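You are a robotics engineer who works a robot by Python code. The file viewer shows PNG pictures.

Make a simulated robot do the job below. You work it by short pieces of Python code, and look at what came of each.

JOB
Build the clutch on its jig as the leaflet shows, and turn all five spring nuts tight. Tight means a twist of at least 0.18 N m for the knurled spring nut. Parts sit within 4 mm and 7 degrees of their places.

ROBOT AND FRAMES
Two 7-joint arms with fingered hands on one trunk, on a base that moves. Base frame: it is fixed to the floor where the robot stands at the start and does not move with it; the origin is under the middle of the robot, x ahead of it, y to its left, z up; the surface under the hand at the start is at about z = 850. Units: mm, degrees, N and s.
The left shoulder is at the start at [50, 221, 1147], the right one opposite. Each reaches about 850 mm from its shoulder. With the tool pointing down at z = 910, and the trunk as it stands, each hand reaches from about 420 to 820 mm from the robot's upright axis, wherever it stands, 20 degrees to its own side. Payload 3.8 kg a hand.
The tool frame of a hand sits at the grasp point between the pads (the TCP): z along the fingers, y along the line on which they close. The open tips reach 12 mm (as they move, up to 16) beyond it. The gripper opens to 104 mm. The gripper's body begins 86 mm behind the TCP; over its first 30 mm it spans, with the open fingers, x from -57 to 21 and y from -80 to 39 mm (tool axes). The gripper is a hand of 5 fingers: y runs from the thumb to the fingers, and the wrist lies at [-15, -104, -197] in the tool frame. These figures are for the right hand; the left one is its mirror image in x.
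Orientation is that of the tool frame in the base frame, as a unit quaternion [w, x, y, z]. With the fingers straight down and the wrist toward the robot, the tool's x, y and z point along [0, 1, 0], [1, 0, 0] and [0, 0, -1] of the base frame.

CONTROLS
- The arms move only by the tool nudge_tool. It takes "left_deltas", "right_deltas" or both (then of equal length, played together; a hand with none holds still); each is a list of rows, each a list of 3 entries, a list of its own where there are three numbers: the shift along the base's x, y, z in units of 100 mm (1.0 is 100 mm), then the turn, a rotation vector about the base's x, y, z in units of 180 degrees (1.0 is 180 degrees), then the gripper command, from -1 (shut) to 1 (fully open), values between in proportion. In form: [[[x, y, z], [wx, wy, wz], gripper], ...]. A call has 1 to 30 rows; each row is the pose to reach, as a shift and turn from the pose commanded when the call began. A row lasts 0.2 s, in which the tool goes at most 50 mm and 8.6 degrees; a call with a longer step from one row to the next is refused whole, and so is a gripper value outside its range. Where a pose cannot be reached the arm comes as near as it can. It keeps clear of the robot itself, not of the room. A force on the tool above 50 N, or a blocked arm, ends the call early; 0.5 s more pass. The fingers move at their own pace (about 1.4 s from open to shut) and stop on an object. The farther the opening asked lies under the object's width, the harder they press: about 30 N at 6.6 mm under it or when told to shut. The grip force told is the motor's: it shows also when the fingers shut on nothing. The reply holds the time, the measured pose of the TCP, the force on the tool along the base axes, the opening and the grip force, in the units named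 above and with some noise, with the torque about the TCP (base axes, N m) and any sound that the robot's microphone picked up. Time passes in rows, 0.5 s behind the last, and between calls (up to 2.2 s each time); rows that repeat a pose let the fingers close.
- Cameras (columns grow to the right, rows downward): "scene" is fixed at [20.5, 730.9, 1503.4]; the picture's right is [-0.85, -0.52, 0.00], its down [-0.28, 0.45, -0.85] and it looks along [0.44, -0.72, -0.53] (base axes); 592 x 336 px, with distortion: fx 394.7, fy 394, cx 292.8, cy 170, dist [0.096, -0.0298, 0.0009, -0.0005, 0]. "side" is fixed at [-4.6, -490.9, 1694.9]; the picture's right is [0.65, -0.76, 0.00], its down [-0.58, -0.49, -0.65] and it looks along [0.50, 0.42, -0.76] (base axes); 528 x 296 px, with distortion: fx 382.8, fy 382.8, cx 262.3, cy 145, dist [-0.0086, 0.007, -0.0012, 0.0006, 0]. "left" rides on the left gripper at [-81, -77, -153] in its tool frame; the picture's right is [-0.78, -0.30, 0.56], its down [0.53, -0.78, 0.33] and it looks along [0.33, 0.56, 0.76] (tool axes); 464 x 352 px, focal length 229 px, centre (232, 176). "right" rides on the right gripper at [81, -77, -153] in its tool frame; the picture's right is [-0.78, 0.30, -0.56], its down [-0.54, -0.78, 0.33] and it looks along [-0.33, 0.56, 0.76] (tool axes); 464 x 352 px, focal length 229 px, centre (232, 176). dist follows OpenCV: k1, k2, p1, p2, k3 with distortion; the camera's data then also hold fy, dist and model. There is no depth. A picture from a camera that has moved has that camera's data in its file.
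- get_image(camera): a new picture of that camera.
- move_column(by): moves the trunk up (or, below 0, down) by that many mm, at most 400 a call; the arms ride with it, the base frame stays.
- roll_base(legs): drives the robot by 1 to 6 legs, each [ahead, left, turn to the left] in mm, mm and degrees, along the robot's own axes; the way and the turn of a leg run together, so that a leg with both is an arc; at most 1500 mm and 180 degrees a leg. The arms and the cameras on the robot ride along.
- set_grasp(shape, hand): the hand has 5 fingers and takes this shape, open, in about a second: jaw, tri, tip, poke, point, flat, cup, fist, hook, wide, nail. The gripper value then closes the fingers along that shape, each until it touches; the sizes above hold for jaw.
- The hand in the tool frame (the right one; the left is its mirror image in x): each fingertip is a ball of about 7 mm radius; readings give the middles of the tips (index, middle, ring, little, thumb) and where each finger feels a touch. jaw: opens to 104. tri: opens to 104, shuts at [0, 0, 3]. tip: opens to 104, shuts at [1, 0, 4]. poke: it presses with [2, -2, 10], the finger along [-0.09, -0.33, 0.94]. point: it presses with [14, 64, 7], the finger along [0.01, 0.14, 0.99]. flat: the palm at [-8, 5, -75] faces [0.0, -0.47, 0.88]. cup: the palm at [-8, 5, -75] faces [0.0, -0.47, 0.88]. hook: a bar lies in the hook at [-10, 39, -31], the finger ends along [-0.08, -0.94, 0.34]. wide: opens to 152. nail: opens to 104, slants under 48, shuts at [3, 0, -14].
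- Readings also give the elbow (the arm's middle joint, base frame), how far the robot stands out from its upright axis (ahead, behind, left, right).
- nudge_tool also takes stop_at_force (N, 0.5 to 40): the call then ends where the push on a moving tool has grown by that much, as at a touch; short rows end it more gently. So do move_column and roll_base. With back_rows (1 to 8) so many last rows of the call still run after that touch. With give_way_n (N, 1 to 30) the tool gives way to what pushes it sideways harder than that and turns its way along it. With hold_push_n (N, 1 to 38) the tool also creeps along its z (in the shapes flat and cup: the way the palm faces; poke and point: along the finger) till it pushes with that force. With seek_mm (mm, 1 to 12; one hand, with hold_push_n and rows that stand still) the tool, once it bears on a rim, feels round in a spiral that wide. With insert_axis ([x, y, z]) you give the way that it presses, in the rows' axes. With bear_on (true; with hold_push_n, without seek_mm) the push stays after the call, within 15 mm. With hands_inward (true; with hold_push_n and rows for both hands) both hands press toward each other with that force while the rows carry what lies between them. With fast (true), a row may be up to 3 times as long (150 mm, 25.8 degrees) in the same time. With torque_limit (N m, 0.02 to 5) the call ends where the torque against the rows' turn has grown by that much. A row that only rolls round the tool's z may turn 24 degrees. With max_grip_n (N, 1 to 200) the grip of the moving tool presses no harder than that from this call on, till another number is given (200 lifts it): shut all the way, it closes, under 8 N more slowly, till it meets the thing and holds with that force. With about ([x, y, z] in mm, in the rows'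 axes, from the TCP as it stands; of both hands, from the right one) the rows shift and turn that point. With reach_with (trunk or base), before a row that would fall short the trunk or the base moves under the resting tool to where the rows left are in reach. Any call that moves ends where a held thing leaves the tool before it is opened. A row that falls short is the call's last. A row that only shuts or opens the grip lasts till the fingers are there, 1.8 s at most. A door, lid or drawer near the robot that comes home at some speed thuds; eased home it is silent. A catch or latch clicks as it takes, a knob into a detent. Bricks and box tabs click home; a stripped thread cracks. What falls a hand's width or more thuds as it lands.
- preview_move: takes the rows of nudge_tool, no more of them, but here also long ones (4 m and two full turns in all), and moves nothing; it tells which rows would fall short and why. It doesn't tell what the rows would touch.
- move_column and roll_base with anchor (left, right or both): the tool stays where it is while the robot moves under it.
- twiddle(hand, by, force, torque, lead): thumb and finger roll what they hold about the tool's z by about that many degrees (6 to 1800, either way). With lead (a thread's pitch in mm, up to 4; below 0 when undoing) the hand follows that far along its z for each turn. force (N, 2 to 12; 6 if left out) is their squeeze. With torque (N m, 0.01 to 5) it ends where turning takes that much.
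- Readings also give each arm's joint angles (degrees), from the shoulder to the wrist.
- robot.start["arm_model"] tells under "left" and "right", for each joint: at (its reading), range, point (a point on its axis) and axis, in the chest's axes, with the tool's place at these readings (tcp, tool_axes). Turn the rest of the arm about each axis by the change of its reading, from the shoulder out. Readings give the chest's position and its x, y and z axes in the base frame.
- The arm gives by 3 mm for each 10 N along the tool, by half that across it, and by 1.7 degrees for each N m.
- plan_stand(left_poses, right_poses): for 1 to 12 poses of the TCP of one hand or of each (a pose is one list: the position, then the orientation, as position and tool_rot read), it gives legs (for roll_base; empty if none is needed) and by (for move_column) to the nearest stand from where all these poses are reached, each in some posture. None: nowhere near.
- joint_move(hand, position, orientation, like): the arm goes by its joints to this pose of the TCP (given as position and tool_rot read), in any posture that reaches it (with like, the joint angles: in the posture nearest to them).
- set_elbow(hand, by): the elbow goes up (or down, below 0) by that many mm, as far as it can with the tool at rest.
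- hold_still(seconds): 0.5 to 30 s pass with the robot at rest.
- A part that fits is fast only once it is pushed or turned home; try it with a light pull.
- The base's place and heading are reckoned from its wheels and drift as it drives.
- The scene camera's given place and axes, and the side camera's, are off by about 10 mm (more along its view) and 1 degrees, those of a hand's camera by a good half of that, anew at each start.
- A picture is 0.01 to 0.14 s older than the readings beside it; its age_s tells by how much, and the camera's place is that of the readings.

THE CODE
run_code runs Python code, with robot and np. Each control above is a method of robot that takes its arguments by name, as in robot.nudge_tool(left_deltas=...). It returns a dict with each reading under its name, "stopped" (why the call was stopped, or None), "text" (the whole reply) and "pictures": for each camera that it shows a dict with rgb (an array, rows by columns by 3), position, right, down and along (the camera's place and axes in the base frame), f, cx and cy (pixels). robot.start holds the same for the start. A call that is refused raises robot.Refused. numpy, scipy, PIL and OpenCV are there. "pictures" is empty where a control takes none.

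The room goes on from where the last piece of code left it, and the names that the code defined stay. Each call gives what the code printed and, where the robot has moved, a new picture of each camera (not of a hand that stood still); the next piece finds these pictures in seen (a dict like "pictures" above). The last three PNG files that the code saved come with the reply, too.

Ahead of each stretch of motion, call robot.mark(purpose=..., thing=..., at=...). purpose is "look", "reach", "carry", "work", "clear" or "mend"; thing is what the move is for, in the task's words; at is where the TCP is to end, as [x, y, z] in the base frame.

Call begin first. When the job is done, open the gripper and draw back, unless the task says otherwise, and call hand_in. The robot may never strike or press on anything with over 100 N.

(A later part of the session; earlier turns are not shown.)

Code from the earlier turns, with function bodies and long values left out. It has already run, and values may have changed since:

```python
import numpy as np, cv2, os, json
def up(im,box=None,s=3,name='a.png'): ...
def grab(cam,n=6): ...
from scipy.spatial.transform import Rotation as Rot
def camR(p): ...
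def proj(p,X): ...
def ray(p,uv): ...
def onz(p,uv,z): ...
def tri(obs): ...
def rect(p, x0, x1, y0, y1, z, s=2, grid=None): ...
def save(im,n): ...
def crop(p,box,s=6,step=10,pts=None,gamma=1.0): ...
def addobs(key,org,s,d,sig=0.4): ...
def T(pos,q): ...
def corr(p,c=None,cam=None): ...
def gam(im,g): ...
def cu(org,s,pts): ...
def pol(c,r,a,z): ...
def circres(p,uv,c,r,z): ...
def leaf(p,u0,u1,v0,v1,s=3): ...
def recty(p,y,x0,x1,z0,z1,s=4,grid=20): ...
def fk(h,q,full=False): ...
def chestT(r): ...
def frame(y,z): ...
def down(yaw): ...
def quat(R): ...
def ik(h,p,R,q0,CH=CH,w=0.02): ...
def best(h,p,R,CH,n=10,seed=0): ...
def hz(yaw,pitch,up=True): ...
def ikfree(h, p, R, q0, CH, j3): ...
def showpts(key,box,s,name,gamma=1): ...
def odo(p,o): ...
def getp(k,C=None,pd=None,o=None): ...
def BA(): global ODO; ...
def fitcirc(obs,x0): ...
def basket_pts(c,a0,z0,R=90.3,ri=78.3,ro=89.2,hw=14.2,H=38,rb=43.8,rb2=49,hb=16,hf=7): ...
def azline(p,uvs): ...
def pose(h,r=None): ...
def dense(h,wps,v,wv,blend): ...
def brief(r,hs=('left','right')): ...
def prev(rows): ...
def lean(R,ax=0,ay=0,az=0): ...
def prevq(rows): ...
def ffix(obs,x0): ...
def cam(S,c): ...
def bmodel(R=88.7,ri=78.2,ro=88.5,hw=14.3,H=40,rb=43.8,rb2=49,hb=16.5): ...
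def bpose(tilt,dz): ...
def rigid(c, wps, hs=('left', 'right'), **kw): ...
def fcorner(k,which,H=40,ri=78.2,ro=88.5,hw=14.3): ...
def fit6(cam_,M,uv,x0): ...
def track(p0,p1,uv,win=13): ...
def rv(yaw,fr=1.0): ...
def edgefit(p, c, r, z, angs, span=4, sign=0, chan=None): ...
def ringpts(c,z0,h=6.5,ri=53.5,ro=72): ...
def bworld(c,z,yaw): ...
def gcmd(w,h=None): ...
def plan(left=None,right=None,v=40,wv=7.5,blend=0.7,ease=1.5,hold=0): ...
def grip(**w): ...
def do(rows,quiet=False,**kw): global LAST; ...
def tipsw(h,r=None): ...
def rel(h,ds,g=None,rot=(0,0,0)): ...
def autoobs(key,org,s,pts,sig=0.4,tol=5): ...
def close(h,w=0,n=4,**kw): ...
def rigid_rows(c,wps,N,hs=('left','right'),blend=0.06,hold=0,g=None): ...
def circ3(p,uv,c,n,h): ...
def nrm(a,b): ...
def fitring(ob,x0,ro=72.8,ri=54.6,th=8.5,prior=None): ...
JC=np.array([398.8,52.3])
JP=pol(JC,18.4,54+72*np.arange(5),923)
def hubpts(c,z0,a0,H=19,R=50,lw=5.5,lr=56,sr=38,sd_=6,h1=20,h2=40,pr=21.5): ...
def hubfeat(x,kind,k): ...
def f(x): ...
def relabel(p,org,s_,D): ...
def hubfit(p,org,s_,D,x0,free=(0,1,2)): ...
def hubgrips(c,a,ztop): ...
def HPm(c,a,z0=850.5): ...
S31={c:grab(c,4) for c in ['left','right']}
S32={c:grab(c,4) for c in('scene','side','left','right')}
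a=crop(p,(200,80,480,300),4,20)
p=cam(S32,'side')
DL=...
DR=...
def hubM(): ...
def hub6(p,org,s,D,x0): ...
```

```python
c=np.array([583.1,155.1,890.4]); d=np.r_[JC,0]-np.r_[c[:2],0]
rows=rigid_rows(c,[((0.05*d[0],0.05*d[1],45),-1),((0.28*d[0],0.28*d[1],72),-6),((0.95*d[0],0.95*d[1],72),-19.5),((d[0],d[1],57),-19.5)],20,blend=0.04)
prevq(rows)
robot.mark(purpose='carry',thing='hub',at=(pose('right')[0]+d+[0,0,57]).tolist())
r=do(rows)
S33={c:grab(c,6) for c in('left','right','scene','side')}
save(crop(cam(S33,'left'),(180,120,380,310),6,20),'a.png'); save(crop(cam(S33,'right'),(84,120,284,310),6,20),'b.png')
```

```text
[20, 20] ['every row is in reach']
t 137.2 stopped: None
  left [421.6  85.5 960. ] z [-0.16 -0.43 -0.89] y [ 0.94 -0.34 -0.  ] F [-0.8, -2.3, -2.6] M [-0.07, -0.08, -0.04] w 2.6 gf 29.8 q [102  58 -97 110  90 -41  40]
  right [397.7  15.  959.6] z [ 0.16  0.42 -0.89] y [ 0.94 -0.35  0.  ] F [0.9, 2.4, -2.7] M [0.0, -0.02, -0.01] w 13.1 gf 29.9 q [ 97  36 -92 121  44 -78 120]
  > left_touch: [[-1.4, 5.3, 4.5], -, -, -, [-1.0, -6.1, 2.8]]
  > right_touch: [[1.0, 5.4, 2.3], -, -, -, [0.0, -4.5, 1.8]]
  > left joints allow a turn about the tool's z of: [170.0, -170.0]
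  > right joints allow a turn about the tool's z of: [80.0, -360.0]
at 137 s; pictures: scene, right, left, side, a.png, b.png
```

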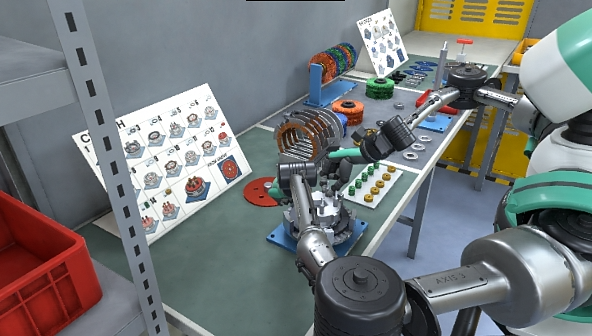

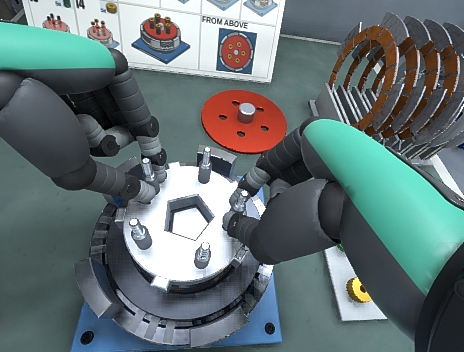

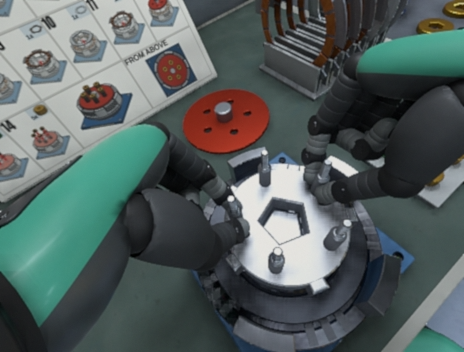

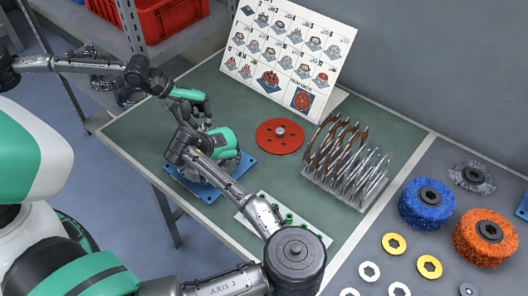

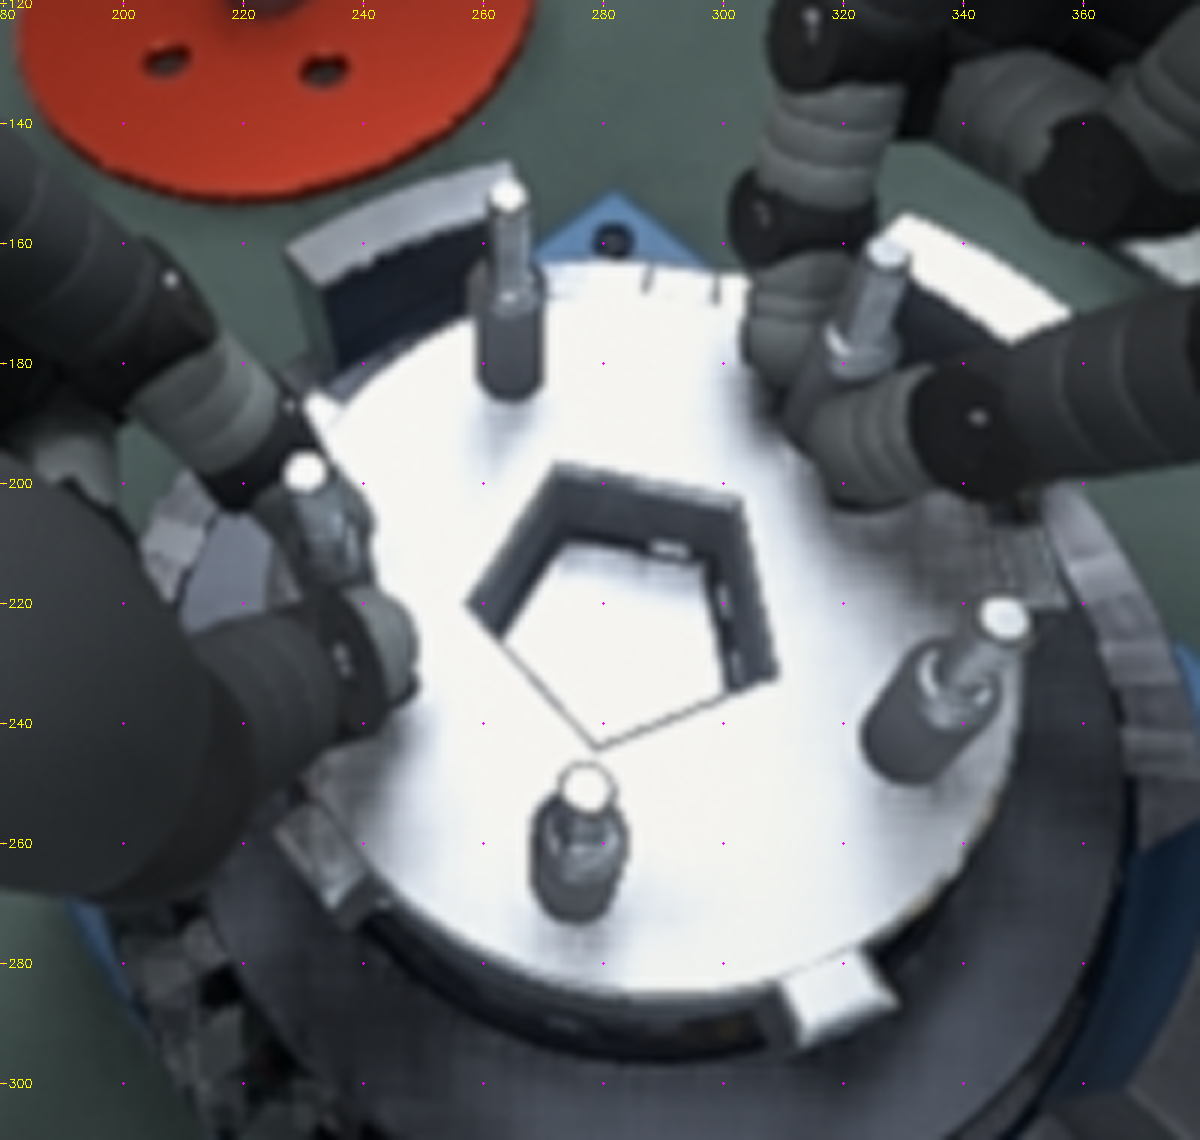

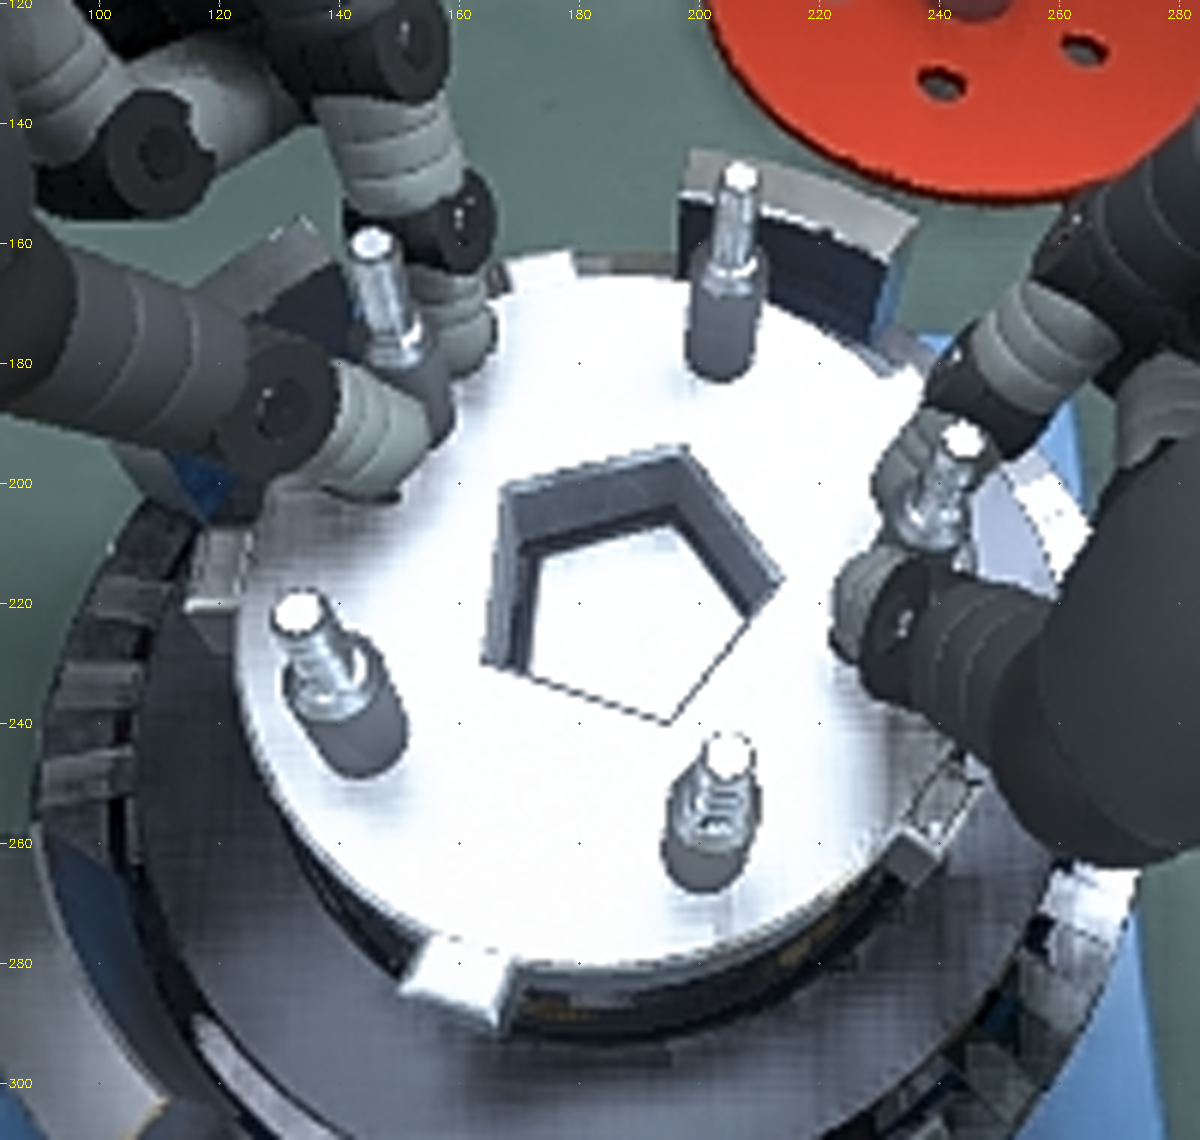

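```python
DL=dict(tip=[(508,194),(888,254),(1004,618),(586,788),(304,470)],pent=[(557,463),(740,499),(777,674),(597,748),(467,604)])
DR=dict(tip=[(740,177),(962,440),(728,757),(300,612),(372,243)],pent=[(683,447),(783,580),(670,723),(483,660),(503,487)])
pl,pr_=cam(S33,'left'),cam(S33,'right')
print(hub6(pl,(180,120),6,DL,[399,52,947,0,0,-18])); print(hub6(pr_,(84,120),6,DR,[399,52,947,0,0,-18]))
for z in(921,923,925):
    print(z,np.round(onz(pl,cu((180,120),6,[(566,541),(701,566),(725,690),(503,638)]),z),1).tolist())
    print(z,np.round(onz(pr_,cu((84,120),6,[(668,525),(541,558),(527,672),(745,615)]),z),1).tolist())
print(JP)
save(crop(pl,(240,180,320,260),12,20,pts=proj(pl,JP)),'a.png'); save(crop(pr_,(150,180,230,260),12,20,pts=proj(pr_,JP)),'b.png')
```

```text
(array([397.59,  53.49, 946.59,   1.46,   0.13, -18.06]), array([ 0.1,  0.6, -0. ,  0.1, -0.1, -0. , -0. , -0.4,  0.3,  0.2, -0.2, -0.8,  0.3, -0.6,  0.8,  0.5, -0.2,  0.5, -1. , -0.1]))
(array([398.48,  52.22, 945.96,   1.04,   0.76, -17.81]), array([ 0.1,  0.7,  0.1,  0.2,  0. , -0.6, -0.1, -0.2,  0. ,  0.6, -0. , -1.1,  0.8, -0.3, -0. ,  0.7, -0.6,  0.6, -0.2, -0.6]))
921 [[416.1, 46.4, 921.0], [399.7, 33.9, 921.0], [384.0, 45.3, 921.0], [410.7, 64.4, 921.0]]
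921 [[417.0, 47.2, 921.0], [410.9, 66.2, 921.0], [392.9, 66.5, 921.0], [402.3, 34.8, 921.0]]
923 [[415.5, 47.1, 923.0], [399.2, 34.7, 923.0], [383.7, 45.9, 923.0], [410.1, 64.9, 923.0]]
923 [[416.1, 47.2, 923.0], [410.1, 66.0, 923.0], [392.3, 66.3, 923.0], [401.6, 34.9, 923.0]]
925 [[414.8, 47.7, 925.0], [398.8, 35.4, 925.0], [383.4, 46.6, 925.0], [409.5, 65.3, 925.0]]
925 [[415.2, 47.2, 925.0], [409.2, 65.8, 925.0], [391.6, 66.1, 925.0], [400.8, 35.0, 925.0]]
[[409.62  67.19 923.  ]
 [387.98  67.19 923.  ]
 [381.3   46.61 923.  ]
 [398.8   33.9  923.  ]
 [416.3   46.61 923.  ]]
at 137 s; pictures: a.png, b.png
```

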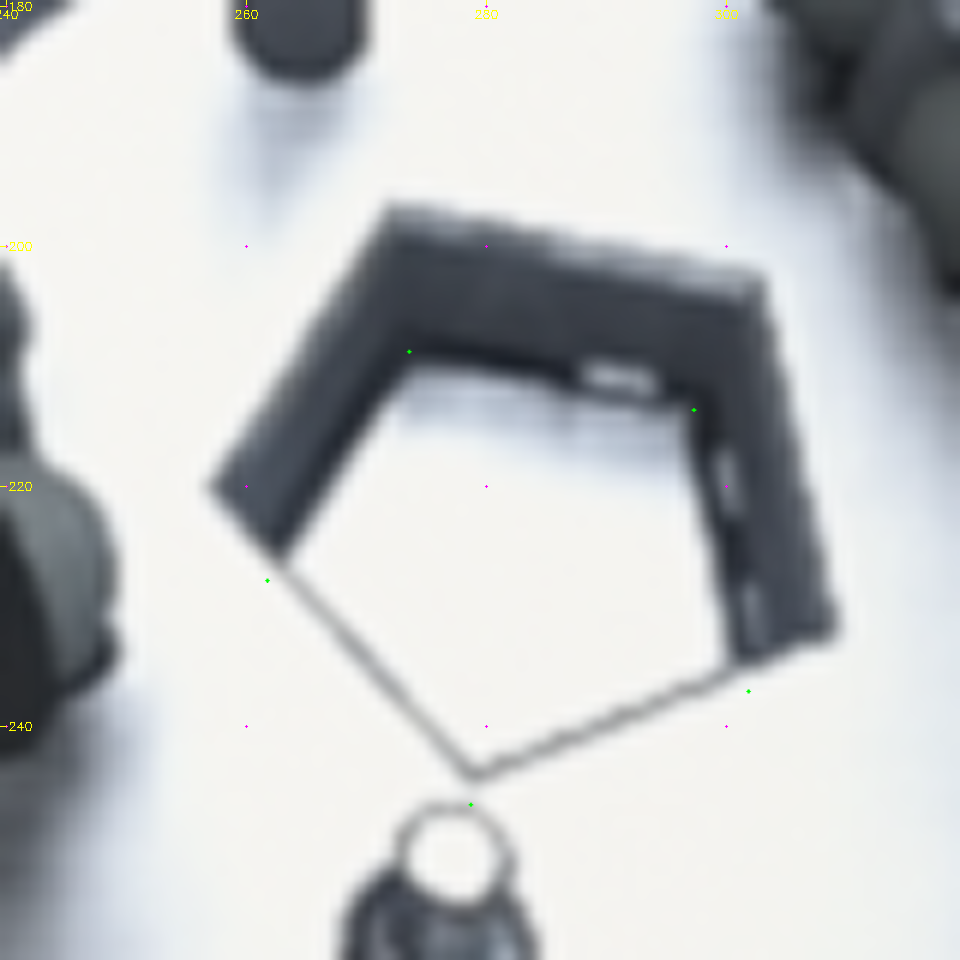

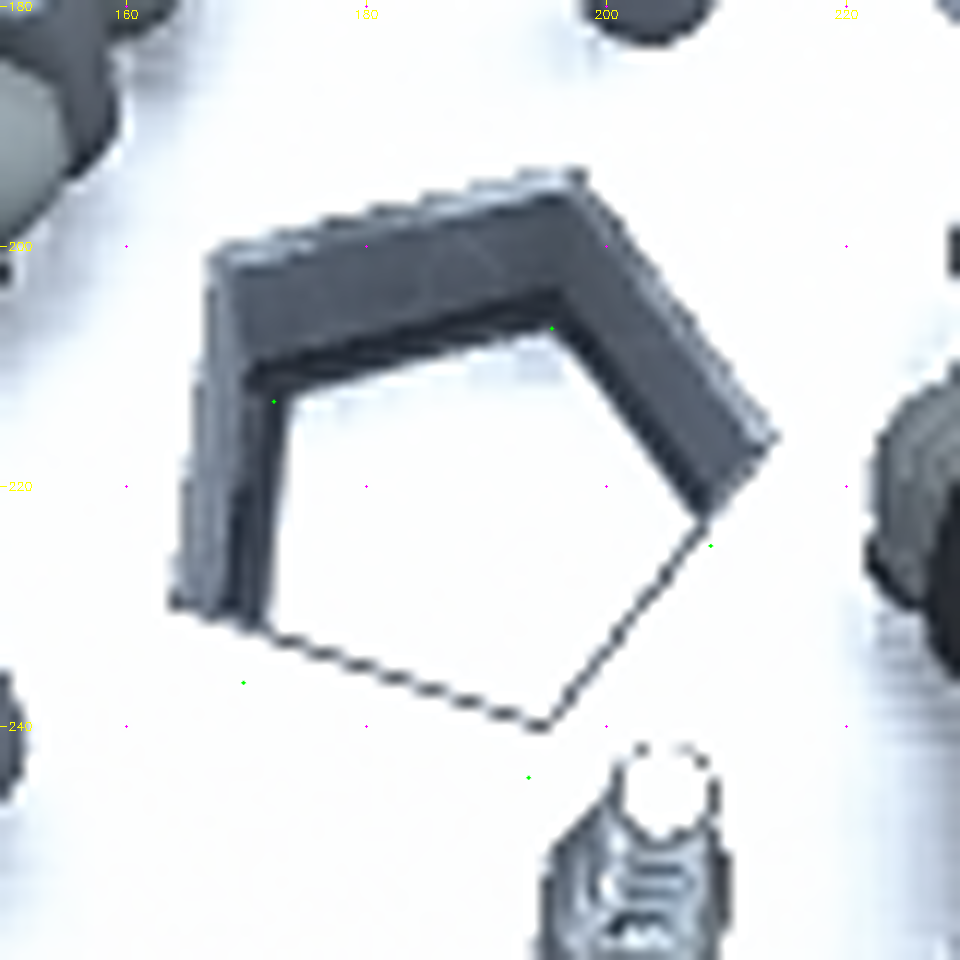

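```python
ds=[[0.6,-0.3,-z] for z in np.linspace(3,30,10)]
robot.mark(purpose='carry',thing='hub',at=(pose('right')[0]+[0.6,-0.3,-26]).tolist())
r=do({**rel('left',ds),**rel('right',ds)},stop_at_force=7)
S34={c:grab(c,4) for c in('left','right')}
save(crop(cam(S34,'left'),(180,120,380,310),6,20),'a.png'); save(crop(cam(S34,'right'),(84,120,284,310),6,20),'b.png')
```

```text
t 139.6 stopped: stopped in row 9 (right hand): the force on the tool changed by as much as was asked; the commanded pose now lies on the row's line, as far along as the tool got
  left [423.3  84.8 940.5] z [-0.15 -0.43 -0.89] y [ 0.94 -0.34  0.  ] F [-0.8, -0.9, -0.9] M [-0.05, -0.06, -0.02] w 2.6 gf 29.9 q [100  58 -98 109  88 -38  41]
  right [398.2  14.8 941.6] z [ 0.16  0.42 -0.89] y [ 0.94 -0.35  0.  ] F [0.3, 0.9, -0.4] M [0.02, -0.01, -0.03] w 13.2 gf 30.2 q [ 96  36 -94 120  42 -76 121]
  > left_touch: [[-1.3, 6.1, 4.1], -, -, -, [-1.0, -5.7, 1.8]]
  > right_touch: [[1.0, 5.2, 1.9], -, -, -, [-0.7, -6.0, 1.3]]
  > left joints allow a turn about the tool's z of: [170.0, -180.0]
  > right joints allow a turn about the tool's z of: [80.0, -360.0]
  > stopped in row 9 (right hand): the force on the tool changed by as much as was asked; the commanded pose now lies on the row's line, as far along as the tool got
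at 140 s; pictures: scene, right, left, side, a.png, b.png
```

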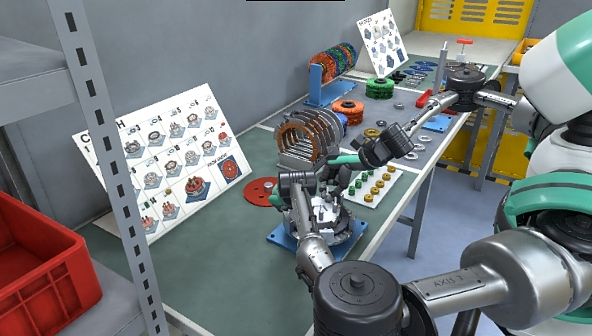

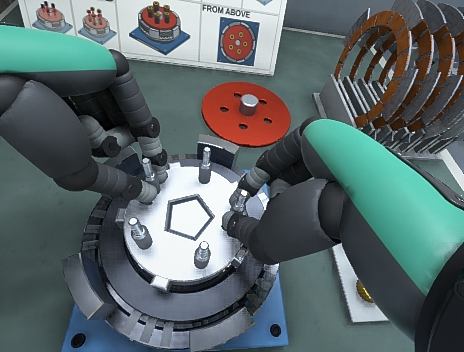

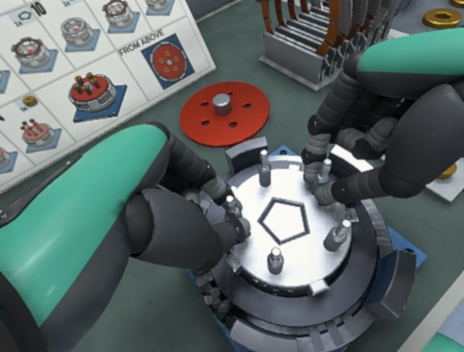

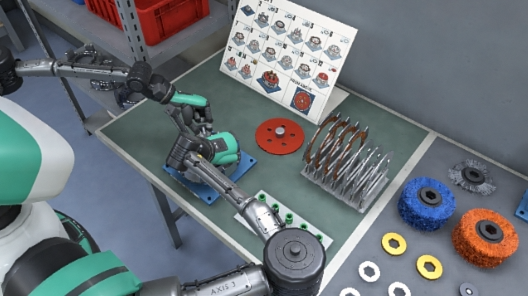

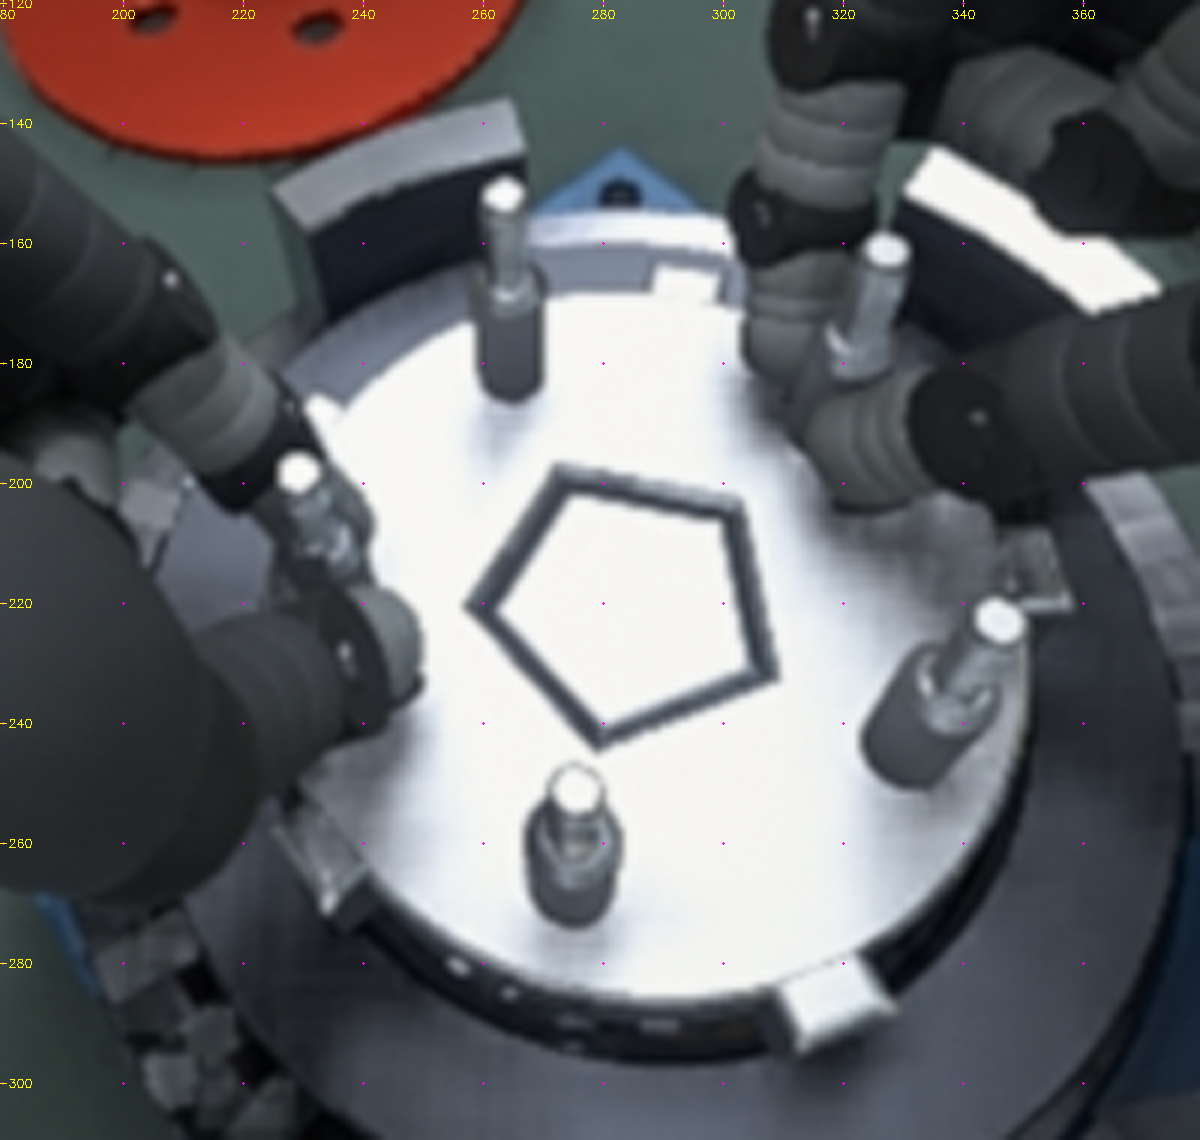

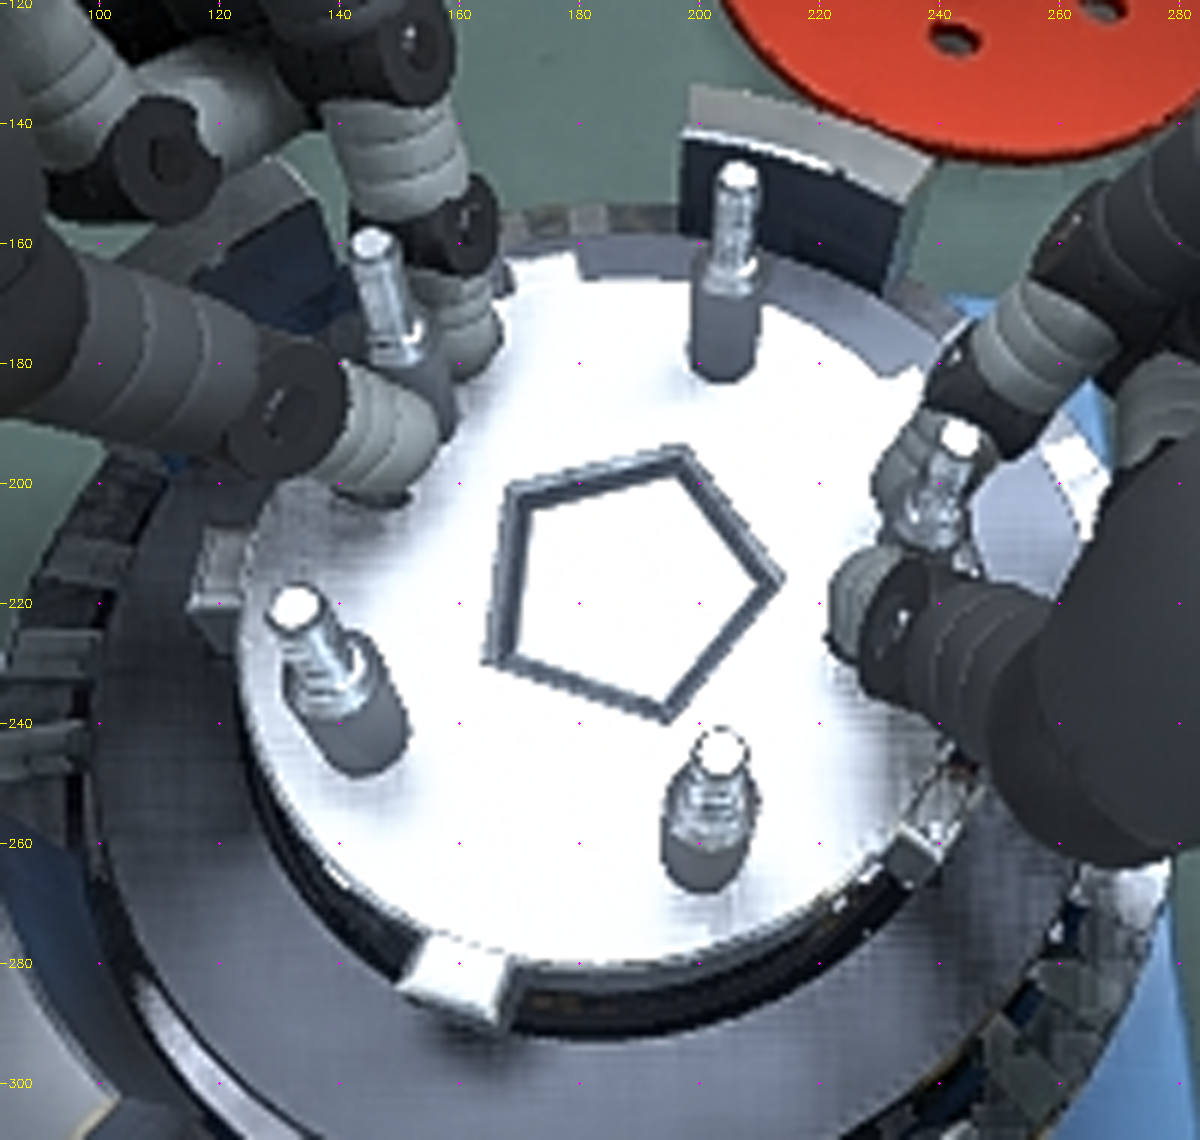

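```python
pl,pr_=cam(S34,'left'),cam(S34,'right')
DL=dict(tip=[(505,194),(887,251),(999,621),(576,789),(298,471)],pent=[(558,464),(740,500),(778,677),(597,750),(466,605)])
DR=dict(tip=[(738,174),(960,436),(720,752),(296,607),(372,243)],pent=[(682,447),(784,577),(668,722),(484,660),(506,487)])
print(hub6(pl,(180,120),6,DL,[399,52,927,0,0,-18])); print(hub6(pr_,(84,120),6,DR,[399,52,927,0,0,-18]))
sl=cu((180,120),6,[(572,490),(724,522),(753,667),(601,728),(497,609)]); sr=cu((84,120),6,[(675,473),(756,580),(662,700),(515,648),(530,512)])
hl=cu((180,120),6,DL['pent']); hr=cu((84,120),6,DR['pent']); tl=cu((180,120),6,DL['tip']); tr=cu((84,120),6,DR['tip'])
def tri2(pa,ua,pb,ub):
    da=ray(pa,np.array([ua]))[0]; db=ray(pb,np.array([ub]))[0]
    t=np.linalg.lstsq(np.c_[da,-db],pb['position']-pa['position'],rcond=None)[0]
    A=pa['position']+t[0]*da; B=pb['position']+t[1]*db; return (A+B)/2,np.linalg.norm(A-B)
for nm,a,b in(('shaft',sl,sr),('hub',hl,hr),('tips',tl,tr)):
    X=np.array([tri2(pl,u,pr_,v)[0] for u,v in zip(a,b)]); print(nm,np.round(X,1).tolist(),np.round(X.mean(0),1),np.round(np.linalg.norm(X[:,:2]-X.mean(0)[:2],axis=1),1))
```

```text
(array([398.75,  52.71, 928.92,   0.7 ,   0.52, -18.42]), array([ 0.1,  0.6, -0.1,  0.4,  0. , -0.2, -0. , -0.3,  0.2,  0.2, -0.2, -0.8,  0.6, -0.6,  0.7,  0.3, -0.4,  0.5, -0.9, -0.1]))
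(array([400.07,  51.92, 928.62,   0.32,   1.22, -18.14]), array([ 0. ,  0.9, -0.1,  0.3,  0.2, -0.6, -0.2, -0.2, -0.2,  0.4,  0.4, -1.2,  0.7, -0. ,  0.3,  0.6, -0.6,  0.4, -0.4, -0.7]))
shaft [[415.9, 46.4, 926.2], [398.7, 34.8, 928.0], [382.3, 46.7, 927.3], [389.5, 66.3, 925.2], [409.6, 66.1, 925.5]] [399.2  52.1 926.5] [17.7 17.2 17.8 17.3 17.4]
hub [[419.7, 45.5, 927.4], [399.4, 30.9, 928.0], [379.1, 45.7, 928.4], [386.9, 69.5, 928.6], [412.0, 69.4, 928.1]] [399.4  52.2 928.1] [21.3 21.3 21.3 21.4 21.3]
tips [[435.2, 40.3, 970.9], [399.3, 14.5, 970.9], [363.8, 40.6, 970.3], [377.9, 82.6, 969.9], [422.7, 82.3, 969.5]] [399.8  52.  970.3] [37.3 37.5 37.8 37.6 37.9]
at 140 s; pictures: none, as the robot has not moved
```

```python
ds=[[0,0,-z] for z in (1.5,3,4.5,6)]
robot.mark(purpose='work',thing='hub',at=(pose('right')[0]+[0,0,-2]).tolist())
r=do({**rel('left',ds),**rel('right',ds)},stop_at_force=11)
S35={c:grab(c,4) for c in('left','right')}
save(np.hstack([crop(cam(S35,'left'),(240,180,320,260),9,20),crop(cam(S35,'right'),(150,180,230,260),9,20)]),'a.png')
save(crop(cam(S33,'right'),(300,0,464,190),7,20,gamma=0.8),'b.png')
```

```text
t 140.8 stopped: None
  left [421.6  85.  940.2] z [-0.15 -0.43 -0.89] y [ 0.94 -0.34  0.01] F [0.7, -1.7, 7.1] M [-0.03, -0.02, -0.01] w 2.3 gf 29.7 q [ 99  58 -98 109  88 -38  41]
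  right [399.1  13.  939.7] z [ 0.16  0.42 -0.89] y [ 0.94 -0.34  0.01] F [2.2, 1.9, 9.7] M [0.04, 0.02, -0.01] w 13.4 gf 30.0 q [ 96  36 -94 120  41 -76 121]
  > left_touch: [[-0.9, 4.2, 3.3], -, -, -, [-1.2, -6.6, 2.1]]
  > right_touch: [[0.7, 5.6, 1.1], -, -, -, [0.6, -5.9, 0.7]]
  > left joints allow a turn about the tool's z of: [170.0, -160.0]
  > right joints allow a turn about the tool's z of: [80.0, -360.0]
at 141 s; pictures: scene, side, a.png, b.png
```

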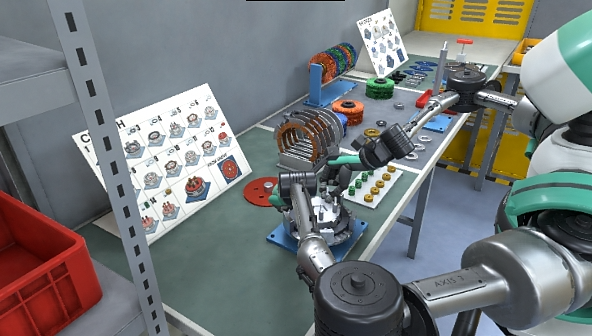

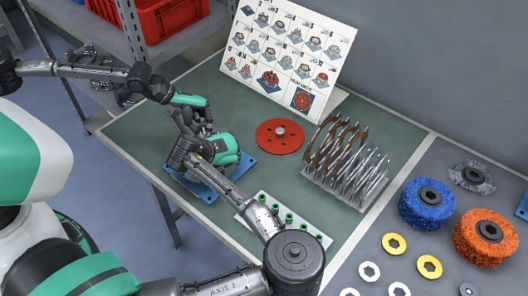

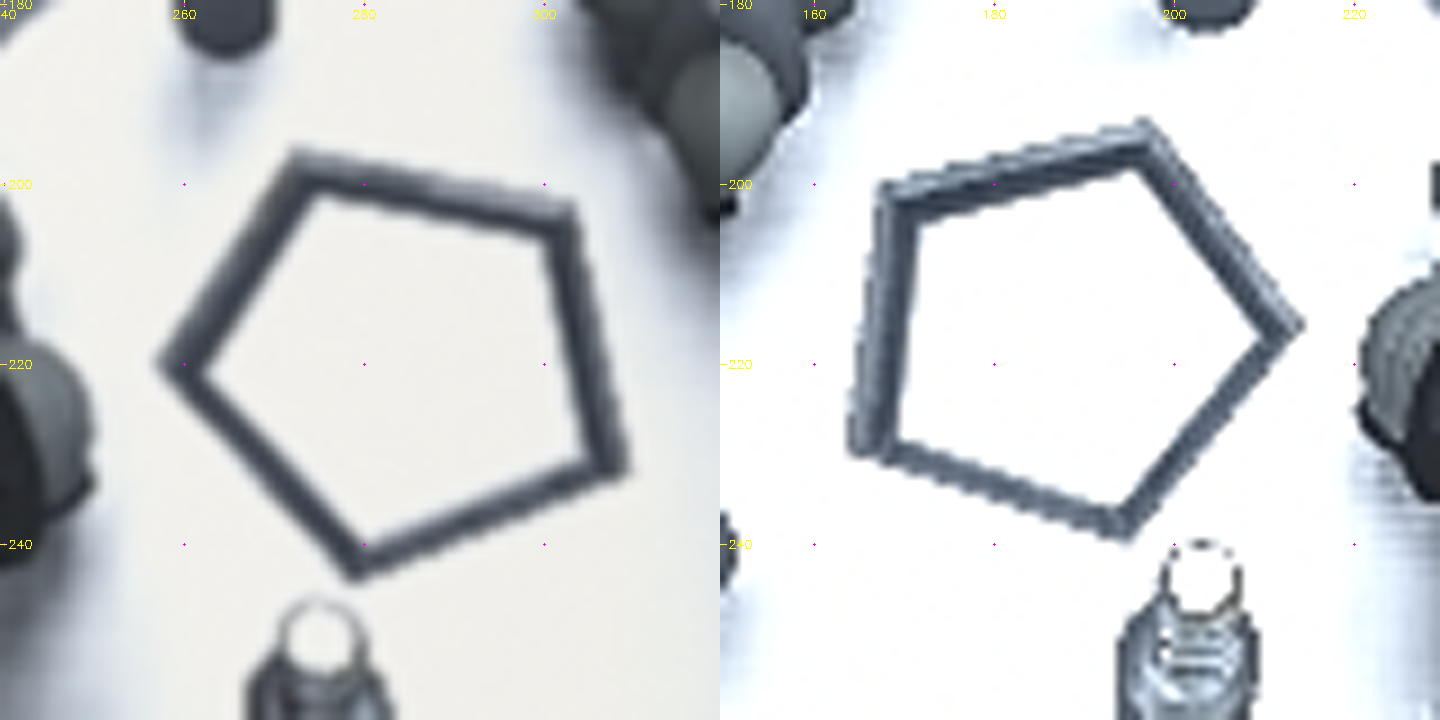

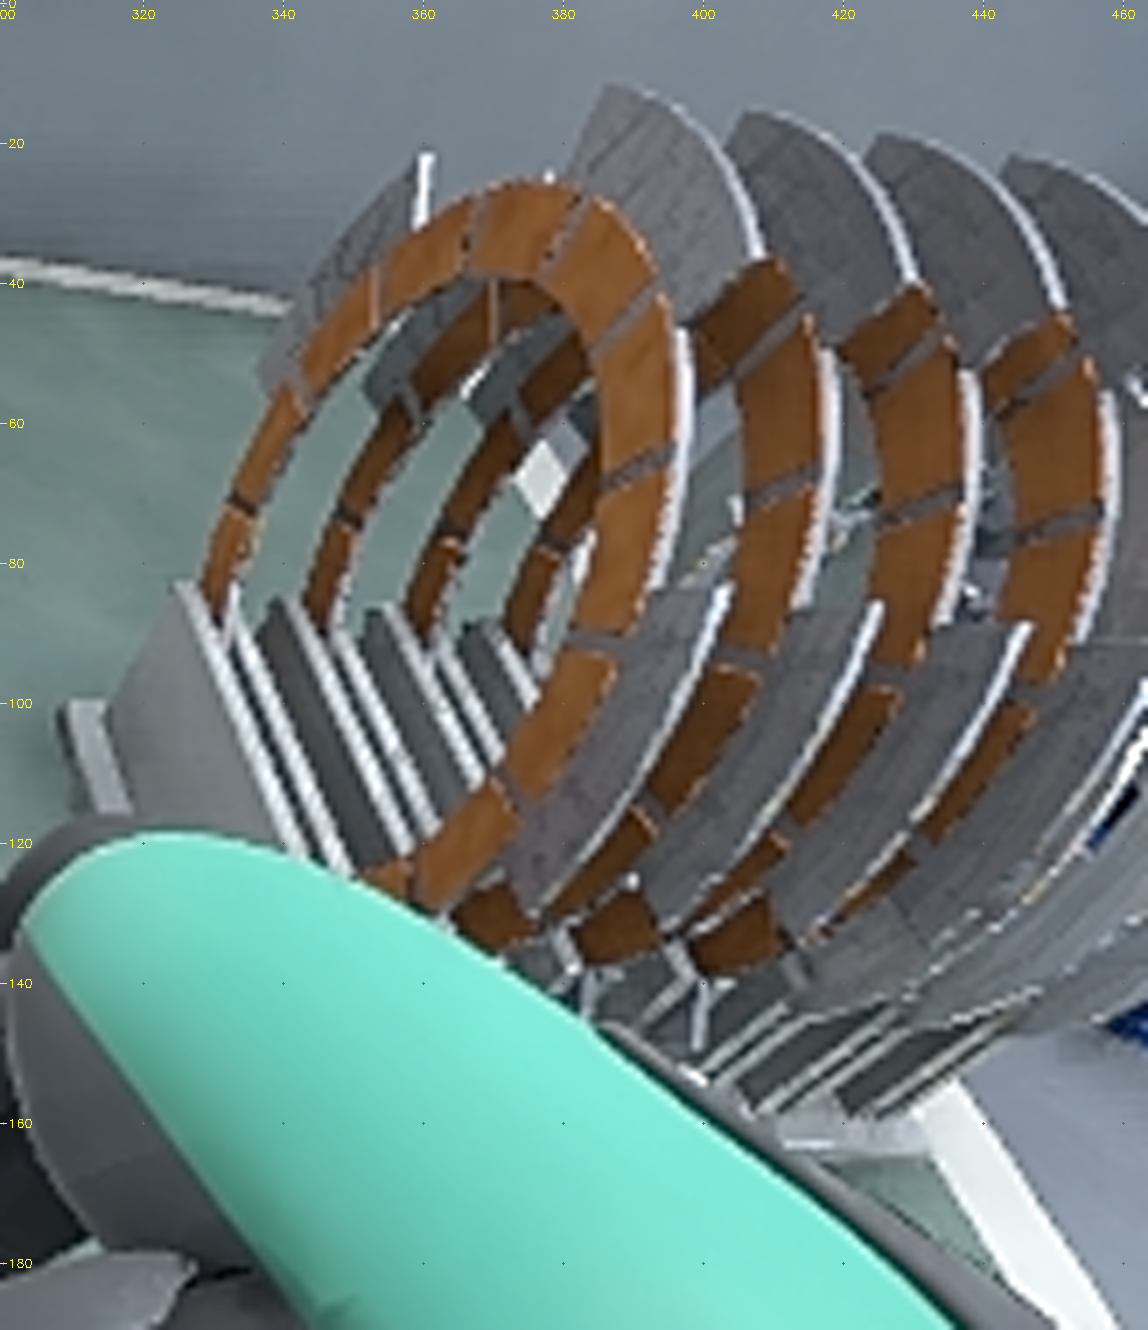

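```python
print([(j['range']) for j in robot.start['arm_model']['right']['joints']] if 'joints' in robot.start['arm_model']['right'] else robot.start['arm_model']['right'])
save(crop(cam(S33,'left'),(250,0,400,110),8,20,gamma=0.8),'a.png')
save(crop(cam(S32,'side'),(295,100,405,220),10,10,gamma=0.9),'b.png')
save(crop(cam(S33,'scene'),(265,100,355,185),12,10,gamma=0.9),'c.png')
```

```text
{'at': [3.59, 111.99, 26.73, 111.25, 99.92, -68.79, 31.91], 'range': [[-66.0, 170.0], [-23.0, 147.0], [-147.0, 147.0], [2.0, 144.0], [-164.0, 164.0], [-115.0, 115.0], [-172.0, 172.0]], 'point': [[39.7, -152.0, 0.2], [39.7, -221.0, 0.2], [37.6, -302.2, 33.0], [58.4, -486.8, 123.4], [152.5, -458.8, 170.7], [334.3, -348.8, 238.7], [373.2, -348.8, 199.9]], 'axis': [[0.0, -1.0, 0.0001], [-0.998, 0.0, -0.0628], [-0.0235, -0.9272, 0.3737], [-0.501, 0.3344, 0.7982], [0.8149, 0.493, 0.3048], [0.3736, -0.8488, 0.3742], [0.708, 0.0003, -0.7062]], 'slides': [False, False, False, False, False, False, False], 'tcp': [465.4, -333.8, 58.1], 'tool_axes': [[-0.0004, 1.0, 0.0], [0.9901, 0.0004, 0.1405], [0.1405, 0.0001, -0.9901]]}
at 141 s; pictures: a.png, b.png, c.png
```

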